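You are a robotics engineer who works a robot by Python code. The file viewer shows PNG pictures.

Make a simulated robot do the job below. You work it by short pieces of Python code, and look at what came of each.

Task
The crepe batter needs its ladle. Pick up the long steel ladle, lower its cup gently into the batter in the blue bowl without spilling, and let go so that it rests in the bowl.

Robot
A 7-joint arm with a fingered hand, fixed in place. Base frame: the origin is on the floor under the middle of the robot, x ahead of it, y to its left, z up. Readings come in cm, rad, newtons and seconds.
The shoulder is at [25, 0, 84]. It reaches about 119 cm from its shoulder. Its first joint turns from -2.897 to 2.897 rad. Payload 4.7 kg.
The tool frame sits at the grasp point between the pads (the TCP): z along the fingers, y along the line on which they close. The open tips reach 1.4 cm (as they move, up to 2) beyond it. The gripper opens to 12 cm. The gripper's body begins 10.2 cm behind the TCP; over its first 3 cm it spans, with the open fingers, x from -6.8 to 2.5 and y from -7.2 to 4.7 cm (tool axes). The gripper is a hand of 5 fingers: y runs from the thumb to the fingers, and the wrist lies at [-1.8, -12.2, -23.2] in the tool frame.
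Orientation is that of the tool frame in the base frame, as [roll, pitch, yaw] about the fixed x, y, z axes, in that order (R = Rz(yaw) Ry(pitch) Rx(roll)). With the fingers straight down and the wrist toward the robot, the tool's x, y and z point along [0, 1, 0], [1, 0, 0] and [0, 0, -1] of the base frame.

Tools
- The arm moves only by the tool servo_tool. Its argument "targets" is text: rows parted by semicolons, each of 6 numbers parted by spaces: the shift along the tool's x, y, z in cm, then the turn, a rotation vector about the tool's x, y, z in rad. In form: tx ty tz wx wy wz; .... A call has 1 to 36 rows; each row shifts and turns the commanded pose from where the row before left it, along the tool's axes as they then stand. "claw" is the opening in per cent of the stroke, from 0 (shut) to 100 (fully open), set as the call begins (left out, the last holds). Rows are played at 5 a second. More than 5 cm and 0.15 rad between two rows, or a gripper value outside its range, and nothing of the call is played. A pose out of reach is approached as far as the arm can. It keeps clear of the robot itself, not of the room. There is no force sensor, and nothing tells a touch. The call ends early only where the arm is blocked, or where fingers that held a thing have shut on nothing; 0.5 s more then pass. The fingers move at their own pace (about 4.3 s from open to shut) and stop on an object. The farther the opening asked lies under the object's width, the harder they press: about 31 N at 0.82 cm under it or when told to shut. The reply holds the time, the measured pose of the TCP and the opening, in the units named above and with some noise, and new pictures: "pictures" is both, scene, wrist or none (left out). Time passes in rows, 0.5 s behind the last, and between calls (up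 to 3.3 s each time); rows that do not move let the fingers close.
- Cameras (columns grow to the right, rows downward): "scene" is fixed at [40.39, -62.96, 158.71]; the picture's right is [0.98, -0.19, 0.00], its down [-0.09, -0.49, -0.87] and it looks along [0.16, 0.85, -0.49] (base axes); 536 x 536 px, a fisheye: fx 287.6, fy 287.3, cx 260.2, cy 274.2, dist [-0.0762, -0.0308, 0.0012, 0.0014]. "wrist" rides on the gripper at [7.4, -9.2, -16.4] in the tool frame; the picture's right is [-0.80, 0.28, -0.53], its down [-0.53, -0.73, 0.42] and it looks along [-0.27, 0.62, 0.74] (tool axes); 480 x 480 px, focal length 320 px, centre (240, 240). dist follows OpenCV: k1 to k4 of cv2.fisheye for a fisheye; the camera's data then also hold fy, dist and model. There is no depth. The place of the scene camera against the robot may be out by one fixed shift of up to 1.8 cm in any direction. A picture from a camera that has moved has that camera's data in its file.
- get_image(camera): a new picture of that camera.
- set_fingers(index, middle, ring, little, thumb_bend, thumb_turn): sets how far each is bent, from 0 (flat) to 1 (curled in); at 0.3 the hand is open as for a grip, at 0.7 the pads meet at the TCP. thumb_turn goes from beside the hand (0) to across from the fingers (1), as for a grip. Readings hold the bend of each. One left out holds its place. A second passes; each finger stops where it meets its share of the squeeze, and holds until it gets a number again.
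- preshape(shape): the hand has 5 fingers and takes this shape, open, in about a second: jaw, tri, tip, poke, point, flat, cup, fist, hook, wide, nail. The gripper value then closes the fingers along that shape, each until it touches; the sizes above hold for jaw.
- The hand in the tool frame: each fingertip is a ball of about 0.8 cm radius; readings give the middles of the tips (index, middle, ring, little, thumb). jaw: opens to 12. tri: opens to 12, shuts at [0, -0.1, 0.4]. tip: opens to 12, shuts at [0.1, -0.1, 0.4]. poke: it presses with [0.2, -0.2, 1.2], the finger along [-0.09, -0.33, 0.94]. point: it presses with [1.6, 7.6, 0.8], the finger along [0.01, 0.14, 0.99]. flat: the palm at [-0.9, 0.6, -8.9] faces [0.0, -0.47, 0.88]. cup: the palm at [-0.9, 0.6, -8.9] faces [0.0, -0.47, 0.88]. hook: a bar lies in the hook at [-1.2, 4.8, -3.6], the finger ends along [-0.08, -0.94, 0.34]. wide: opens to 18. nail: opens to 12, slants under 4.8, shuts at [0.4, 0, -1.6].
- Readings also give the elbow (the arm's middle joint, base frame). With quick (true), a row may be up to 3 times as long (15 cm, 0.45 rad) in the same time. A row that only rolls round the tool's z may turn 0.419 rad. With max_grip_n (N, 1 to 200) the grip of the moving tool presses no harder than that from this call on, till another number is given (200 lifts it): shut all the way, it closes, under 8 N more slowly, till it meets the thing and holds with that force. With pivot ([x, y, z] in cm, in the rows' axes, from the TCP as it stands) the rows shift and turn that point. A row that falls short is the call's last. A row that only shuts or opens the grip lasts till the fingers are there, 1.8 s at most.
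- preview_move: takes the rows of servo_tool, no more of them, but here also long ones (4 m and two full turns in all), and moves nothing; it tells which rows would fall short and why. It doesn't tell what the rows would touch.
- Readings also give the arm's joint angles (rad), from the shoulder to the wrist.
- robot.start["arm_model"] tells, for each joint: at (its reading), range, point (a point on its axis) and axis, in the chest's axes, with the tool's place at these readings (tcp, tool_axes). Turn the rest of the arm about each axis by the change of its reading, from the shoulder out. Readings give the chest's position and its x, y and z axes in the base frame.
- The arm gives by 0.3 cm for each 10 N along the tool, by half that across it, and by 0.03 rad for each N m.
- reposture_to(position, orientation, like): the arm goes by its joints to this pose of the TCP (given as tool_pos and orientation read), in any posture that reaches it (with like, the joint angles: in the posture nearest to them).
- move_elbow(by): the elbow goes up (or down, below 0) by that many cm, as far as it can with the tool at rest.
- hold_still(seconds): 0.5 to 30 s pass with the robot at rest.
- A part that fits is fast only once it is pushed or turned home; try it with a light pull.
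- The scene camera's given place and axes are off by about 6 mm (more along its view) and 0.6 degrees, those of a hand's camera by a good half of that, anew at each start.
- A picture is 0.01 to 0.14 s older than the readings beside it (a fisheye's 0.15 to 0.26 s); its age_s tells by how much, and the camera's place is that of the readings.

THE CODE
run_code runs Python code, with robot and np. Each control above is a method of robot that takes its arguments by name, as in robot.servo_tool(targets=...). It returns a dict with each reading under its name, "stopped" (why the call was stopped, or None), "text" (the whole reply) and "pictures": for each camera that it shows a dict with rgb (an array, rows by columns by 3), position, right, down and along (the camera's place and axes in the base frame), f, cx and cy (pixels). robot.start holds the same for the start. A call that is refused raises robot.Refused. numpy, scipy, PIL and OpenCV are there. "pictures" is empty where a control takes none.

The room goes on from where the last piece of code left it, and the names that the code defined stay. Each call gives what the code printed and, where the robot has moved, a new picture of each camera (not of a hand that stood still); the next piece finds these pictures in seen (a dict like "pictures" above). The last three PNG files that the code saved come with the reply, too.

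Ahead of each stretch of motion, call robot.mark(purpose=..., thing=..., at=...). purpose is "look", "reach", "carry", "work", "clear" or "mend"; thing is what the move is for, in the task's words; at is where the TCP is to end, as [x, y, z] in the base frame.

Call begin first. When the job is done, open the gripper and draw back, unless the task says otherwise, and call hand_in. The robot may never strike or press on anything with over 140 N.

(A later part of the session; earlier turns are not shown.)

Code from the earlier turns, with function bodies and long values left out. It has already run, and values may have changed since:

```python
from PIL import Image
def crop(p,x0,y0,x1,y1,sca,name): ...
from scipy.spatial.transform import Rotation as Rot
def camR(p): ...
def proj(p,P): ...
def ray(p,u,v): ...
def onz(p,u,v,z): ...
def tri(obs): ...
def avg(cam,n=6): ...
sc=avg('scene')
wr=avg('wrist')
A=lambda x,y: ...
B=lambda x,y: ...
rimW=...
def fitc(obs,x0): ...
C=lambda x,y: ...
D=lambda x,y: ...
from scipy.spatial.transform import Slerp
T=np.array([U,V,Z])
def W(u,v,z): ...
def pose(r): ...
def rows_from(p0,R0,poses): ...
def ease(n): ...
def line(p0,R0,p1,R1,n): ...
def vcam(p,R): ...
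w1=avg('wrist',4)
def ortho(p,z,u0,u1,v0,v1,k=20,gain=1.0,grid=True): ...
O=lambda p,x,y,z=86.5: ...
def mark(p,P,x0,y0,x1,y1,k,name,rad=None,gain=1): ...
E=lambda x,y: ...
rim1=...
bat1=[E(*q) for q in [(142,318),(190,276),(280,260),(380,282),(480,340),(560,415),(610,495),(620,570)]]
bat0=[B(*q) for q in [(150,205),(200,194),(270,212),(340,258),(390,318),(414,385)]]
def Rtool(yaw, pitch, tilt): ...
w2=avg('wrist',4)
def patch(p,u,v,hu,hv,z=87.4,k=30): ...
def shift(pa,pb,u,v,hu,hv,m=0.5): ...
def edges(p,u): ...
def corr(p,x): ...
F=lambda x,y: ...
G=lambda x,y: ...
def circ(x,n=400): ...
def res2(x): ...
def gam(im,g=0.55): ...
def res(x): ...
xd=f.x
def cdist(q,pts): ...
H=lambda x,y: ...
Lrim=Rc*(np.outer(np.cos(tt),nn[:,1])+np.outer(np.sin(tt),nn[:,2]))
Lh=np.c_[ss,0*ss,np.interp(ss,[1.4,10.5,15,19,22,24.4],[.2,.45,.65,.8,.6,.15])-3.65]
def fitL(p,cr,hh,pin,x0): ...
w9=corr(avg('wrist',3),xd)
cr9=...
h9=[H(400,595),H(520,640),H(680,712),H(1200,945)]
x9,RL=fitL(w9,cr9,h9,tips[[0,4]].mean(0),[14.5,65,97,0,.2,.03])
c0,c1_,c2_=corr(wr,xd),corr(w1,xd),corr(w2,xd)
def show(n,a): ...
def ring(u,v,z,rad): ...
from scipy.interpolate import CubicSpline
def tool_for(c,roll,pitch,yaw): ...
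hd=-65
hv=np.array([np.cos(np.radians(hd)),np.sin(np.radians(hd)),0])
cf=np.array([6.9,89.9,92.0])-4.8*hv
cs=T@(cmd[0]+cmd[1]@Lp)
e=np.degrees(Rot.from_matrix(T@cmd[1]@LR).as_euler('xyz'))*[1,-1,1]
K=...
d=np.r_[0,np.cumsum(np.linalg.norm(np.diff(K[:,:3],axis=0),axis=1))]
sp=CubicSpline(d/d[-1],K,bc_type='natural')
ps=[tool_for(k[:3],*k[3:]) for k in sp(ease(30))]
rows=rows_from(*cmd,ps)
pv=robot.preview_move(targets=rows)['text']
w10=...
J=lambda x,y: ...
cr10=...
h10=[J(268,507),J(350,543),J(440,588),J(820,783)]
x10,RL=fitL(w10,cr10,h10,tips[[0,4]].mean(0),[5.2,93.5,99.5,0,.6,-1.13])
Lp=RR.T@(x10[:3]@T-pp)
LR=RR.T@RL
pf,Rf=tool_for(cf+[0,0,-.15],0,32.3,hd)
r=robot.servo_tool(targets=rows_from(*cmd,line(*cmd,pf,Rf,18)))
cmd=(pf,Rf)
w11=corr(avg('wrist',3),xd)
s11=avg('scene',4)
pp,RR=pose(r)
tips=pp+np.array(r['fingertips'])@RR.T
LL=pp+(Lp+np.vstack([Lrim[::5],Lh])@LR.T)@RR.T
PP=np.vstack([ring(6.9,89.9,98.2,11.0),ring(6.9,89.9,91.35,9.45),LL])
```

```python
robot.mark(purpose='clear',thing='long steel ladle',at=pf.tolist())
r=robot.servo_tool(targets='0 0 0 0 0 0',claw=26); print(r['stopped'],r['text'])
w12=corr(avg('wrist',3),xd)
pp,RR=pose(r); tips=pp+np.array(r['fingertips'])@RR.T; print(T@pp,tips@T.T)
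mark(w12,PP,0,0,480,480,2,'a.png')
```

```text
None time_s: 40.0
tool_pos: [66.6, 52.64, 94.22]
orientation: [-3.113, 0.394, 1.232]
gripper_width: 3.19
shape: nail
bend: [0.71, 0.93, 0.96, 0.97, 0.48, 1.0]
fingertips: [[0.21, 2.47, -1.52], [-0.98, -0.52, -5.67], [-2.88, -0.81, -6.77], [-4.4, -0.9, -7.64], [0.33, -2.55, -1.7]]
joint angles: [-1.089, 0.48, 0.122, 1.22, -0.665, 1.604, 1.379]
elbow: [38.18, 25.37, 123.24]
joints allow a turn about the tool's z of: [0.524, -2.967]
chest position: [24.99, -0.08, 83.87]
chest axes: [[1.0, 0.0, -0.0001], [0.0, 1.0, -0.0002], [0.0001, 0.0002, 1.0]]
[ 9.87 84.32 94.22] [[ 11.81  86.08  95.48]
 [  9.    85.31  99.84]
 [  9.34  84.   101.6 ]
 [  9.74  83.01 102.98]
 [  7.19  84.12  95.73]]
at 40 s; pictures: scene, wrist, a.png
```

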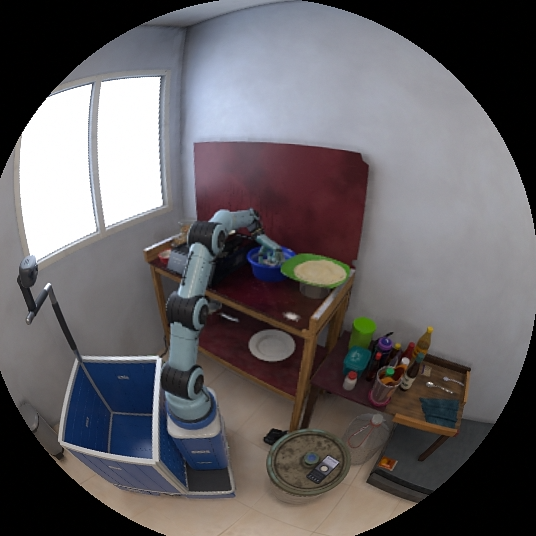

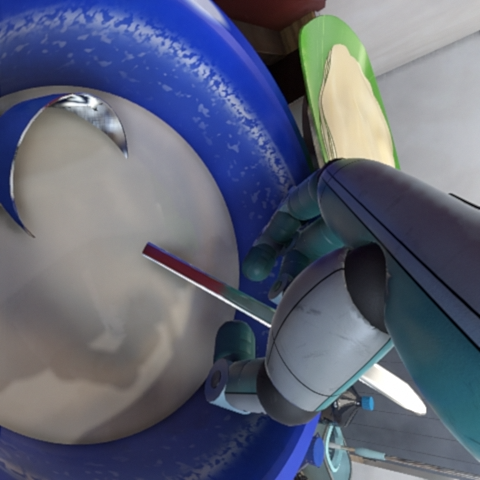

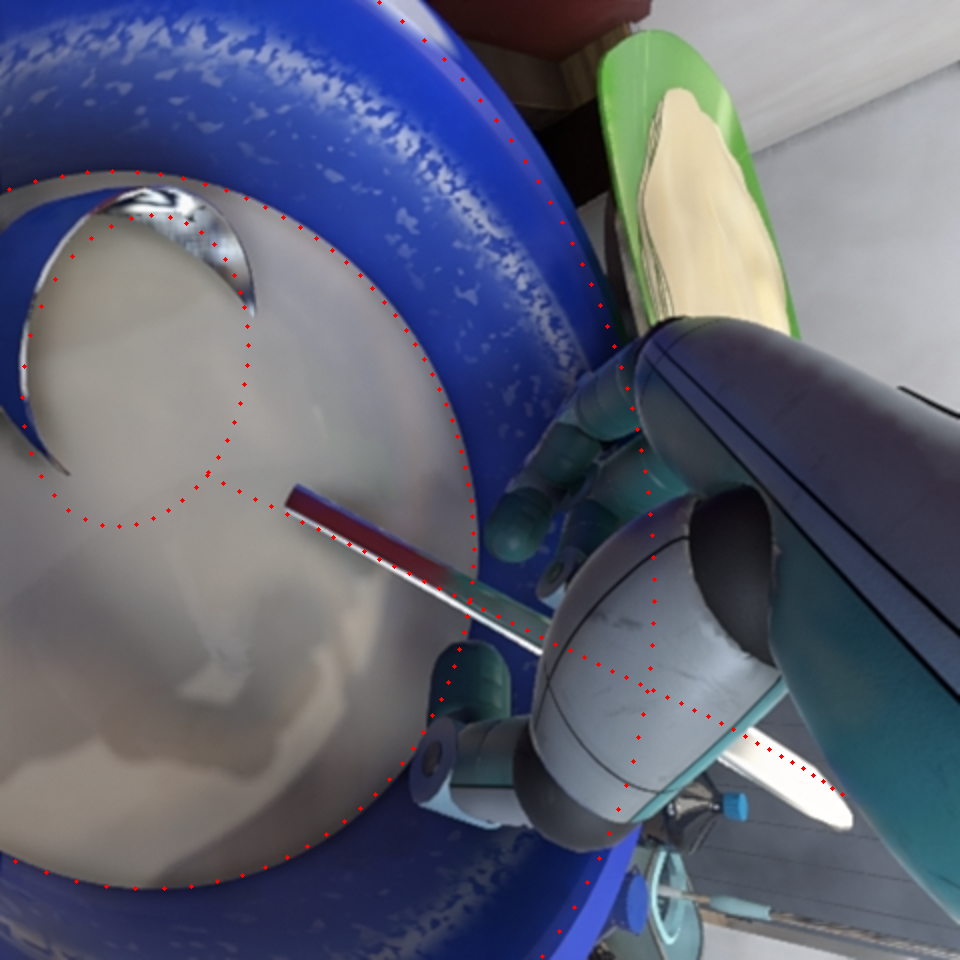

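```python
K=np.array([T@pf,[9.3,85.2,101],[9.4,82,110],[12,68,117]])
d=np.r_[0,np.cumsum(np.linalg.norm(np.diff(K,axis=0),axis=1))]; sp=CubicSpline(d/d[-1],K,bc_type='natural')
sl=Slerp([0,1],Rot.from_matrix([Rf,Rtool(-45,8,0)]))
ps=[(sp(t)@T,sl(float(np.clip((t-.2)/.8,0,1))).as_matrix()) for t in ease(16)]
rows=rows_from(*cmd,ps); pv=robot.preview_move(targets=rows)['text']; print(pv)
if pv.startswith('every row is in reach'):
    robot.mark(purpose='clear',thing='long steel ladle',at=ps[-1][0].tolist())
    r=robot.servo_tool(targets=rows,claw=100); cmd=ps[-1]; print(r['stopped'],r['text'])
    w13=corr(avg('wrist',3),xd); s13=avg('scene',5)
    mark(w13,PP,0,0,480,480,2,'a.png')
    Image.fromarray(np.hstack([sc['rgb'][200:340,160:365],s13['rgb'][200:340,160:365]])).resize((1640,560),Image.BICUBIC).save('b.png')
```

```text
every row is in reach
fingertips at the last pose, as now bent (base frame): [[58.9, 39.8, 118.6], [56.0, 39.2, 122.9], [55.7, 37.5, 124.2], [55.6, 36.1, 125.2], [53.9, 39.9, 118.8]]
None time_s: 43.8
tool_pos: [56.57, 39.42, 116.95]
orientation: [-3.14, 0.139, 1.571]
gripper_width: 11.25
shape: nail
bend: [0.31, 0.93, 0.95, 0.96, 0.33, 0.97]
fingertips: [[0.1, 6.55, 0.43], [-0.97, -0.52, -5.55], [-2.92, -0.89, -6.57], [-4.32, -1.03, -7.44], [0.02, -6.86, 0.28]]
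joint angles: [-1.126, -0.061, 0.049, 1.506, -0.634, 1.473, 1.087]
elbow: [25.73, 1.85, 132.93]
joints allow a turn about the tool's z of: [0.873, -2.618]
chest position: [24.99, -0.08, 83.87]
chest axes: [[1.0, 0.0, -0.0001], [0.0, 1.0, -0.0001], [0.0001, 0.0001, 1.0]]
at 44 s; pictures: scene, wrist, a.png, b.png
```

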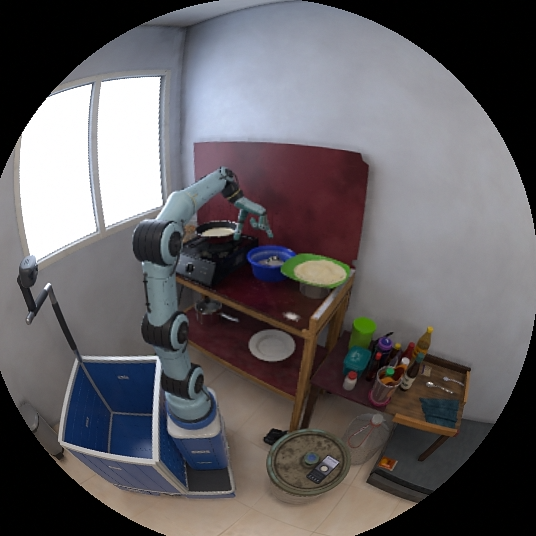

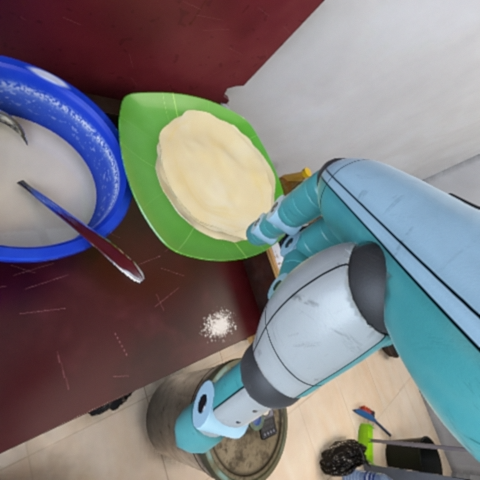

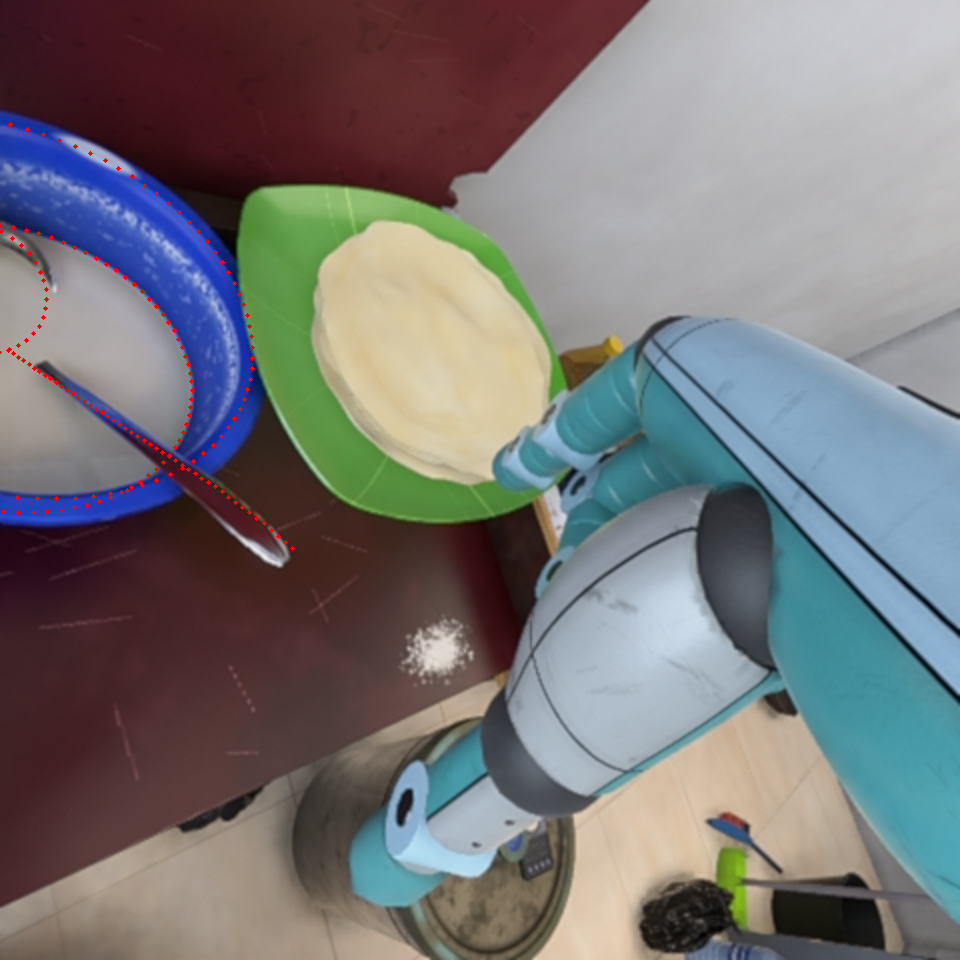

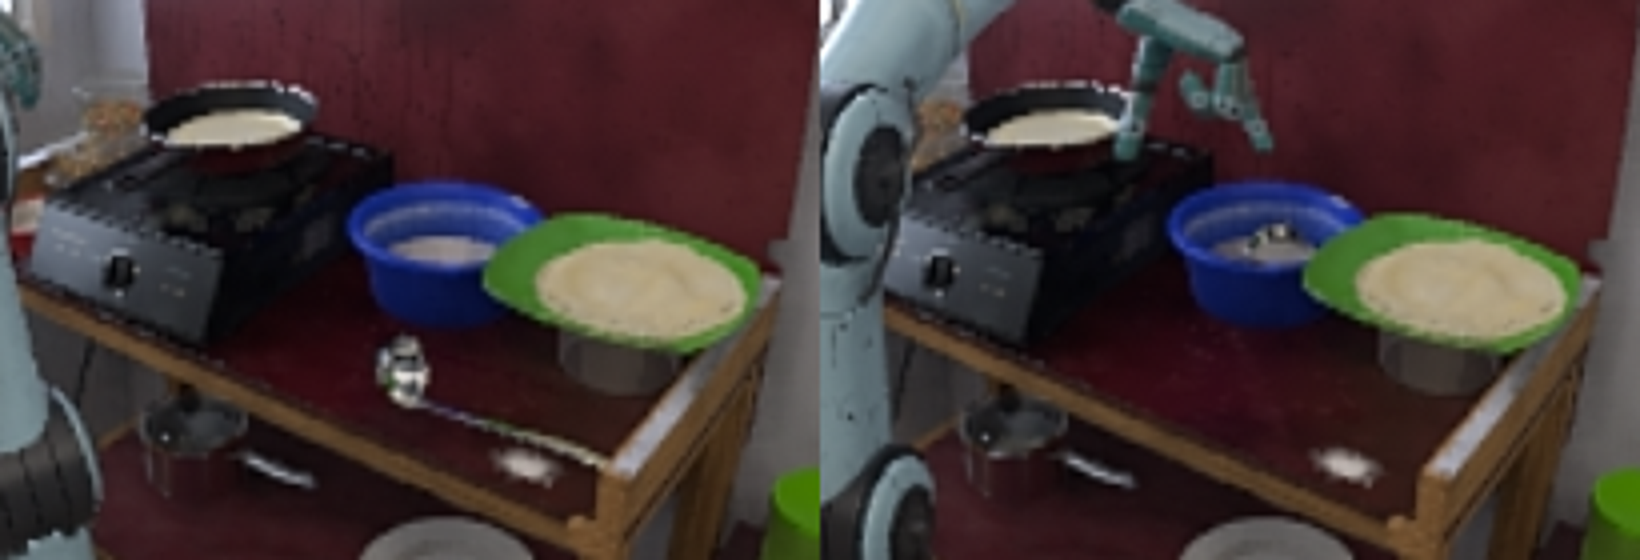

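Request:
hand_in()

```text
Handed in.
```

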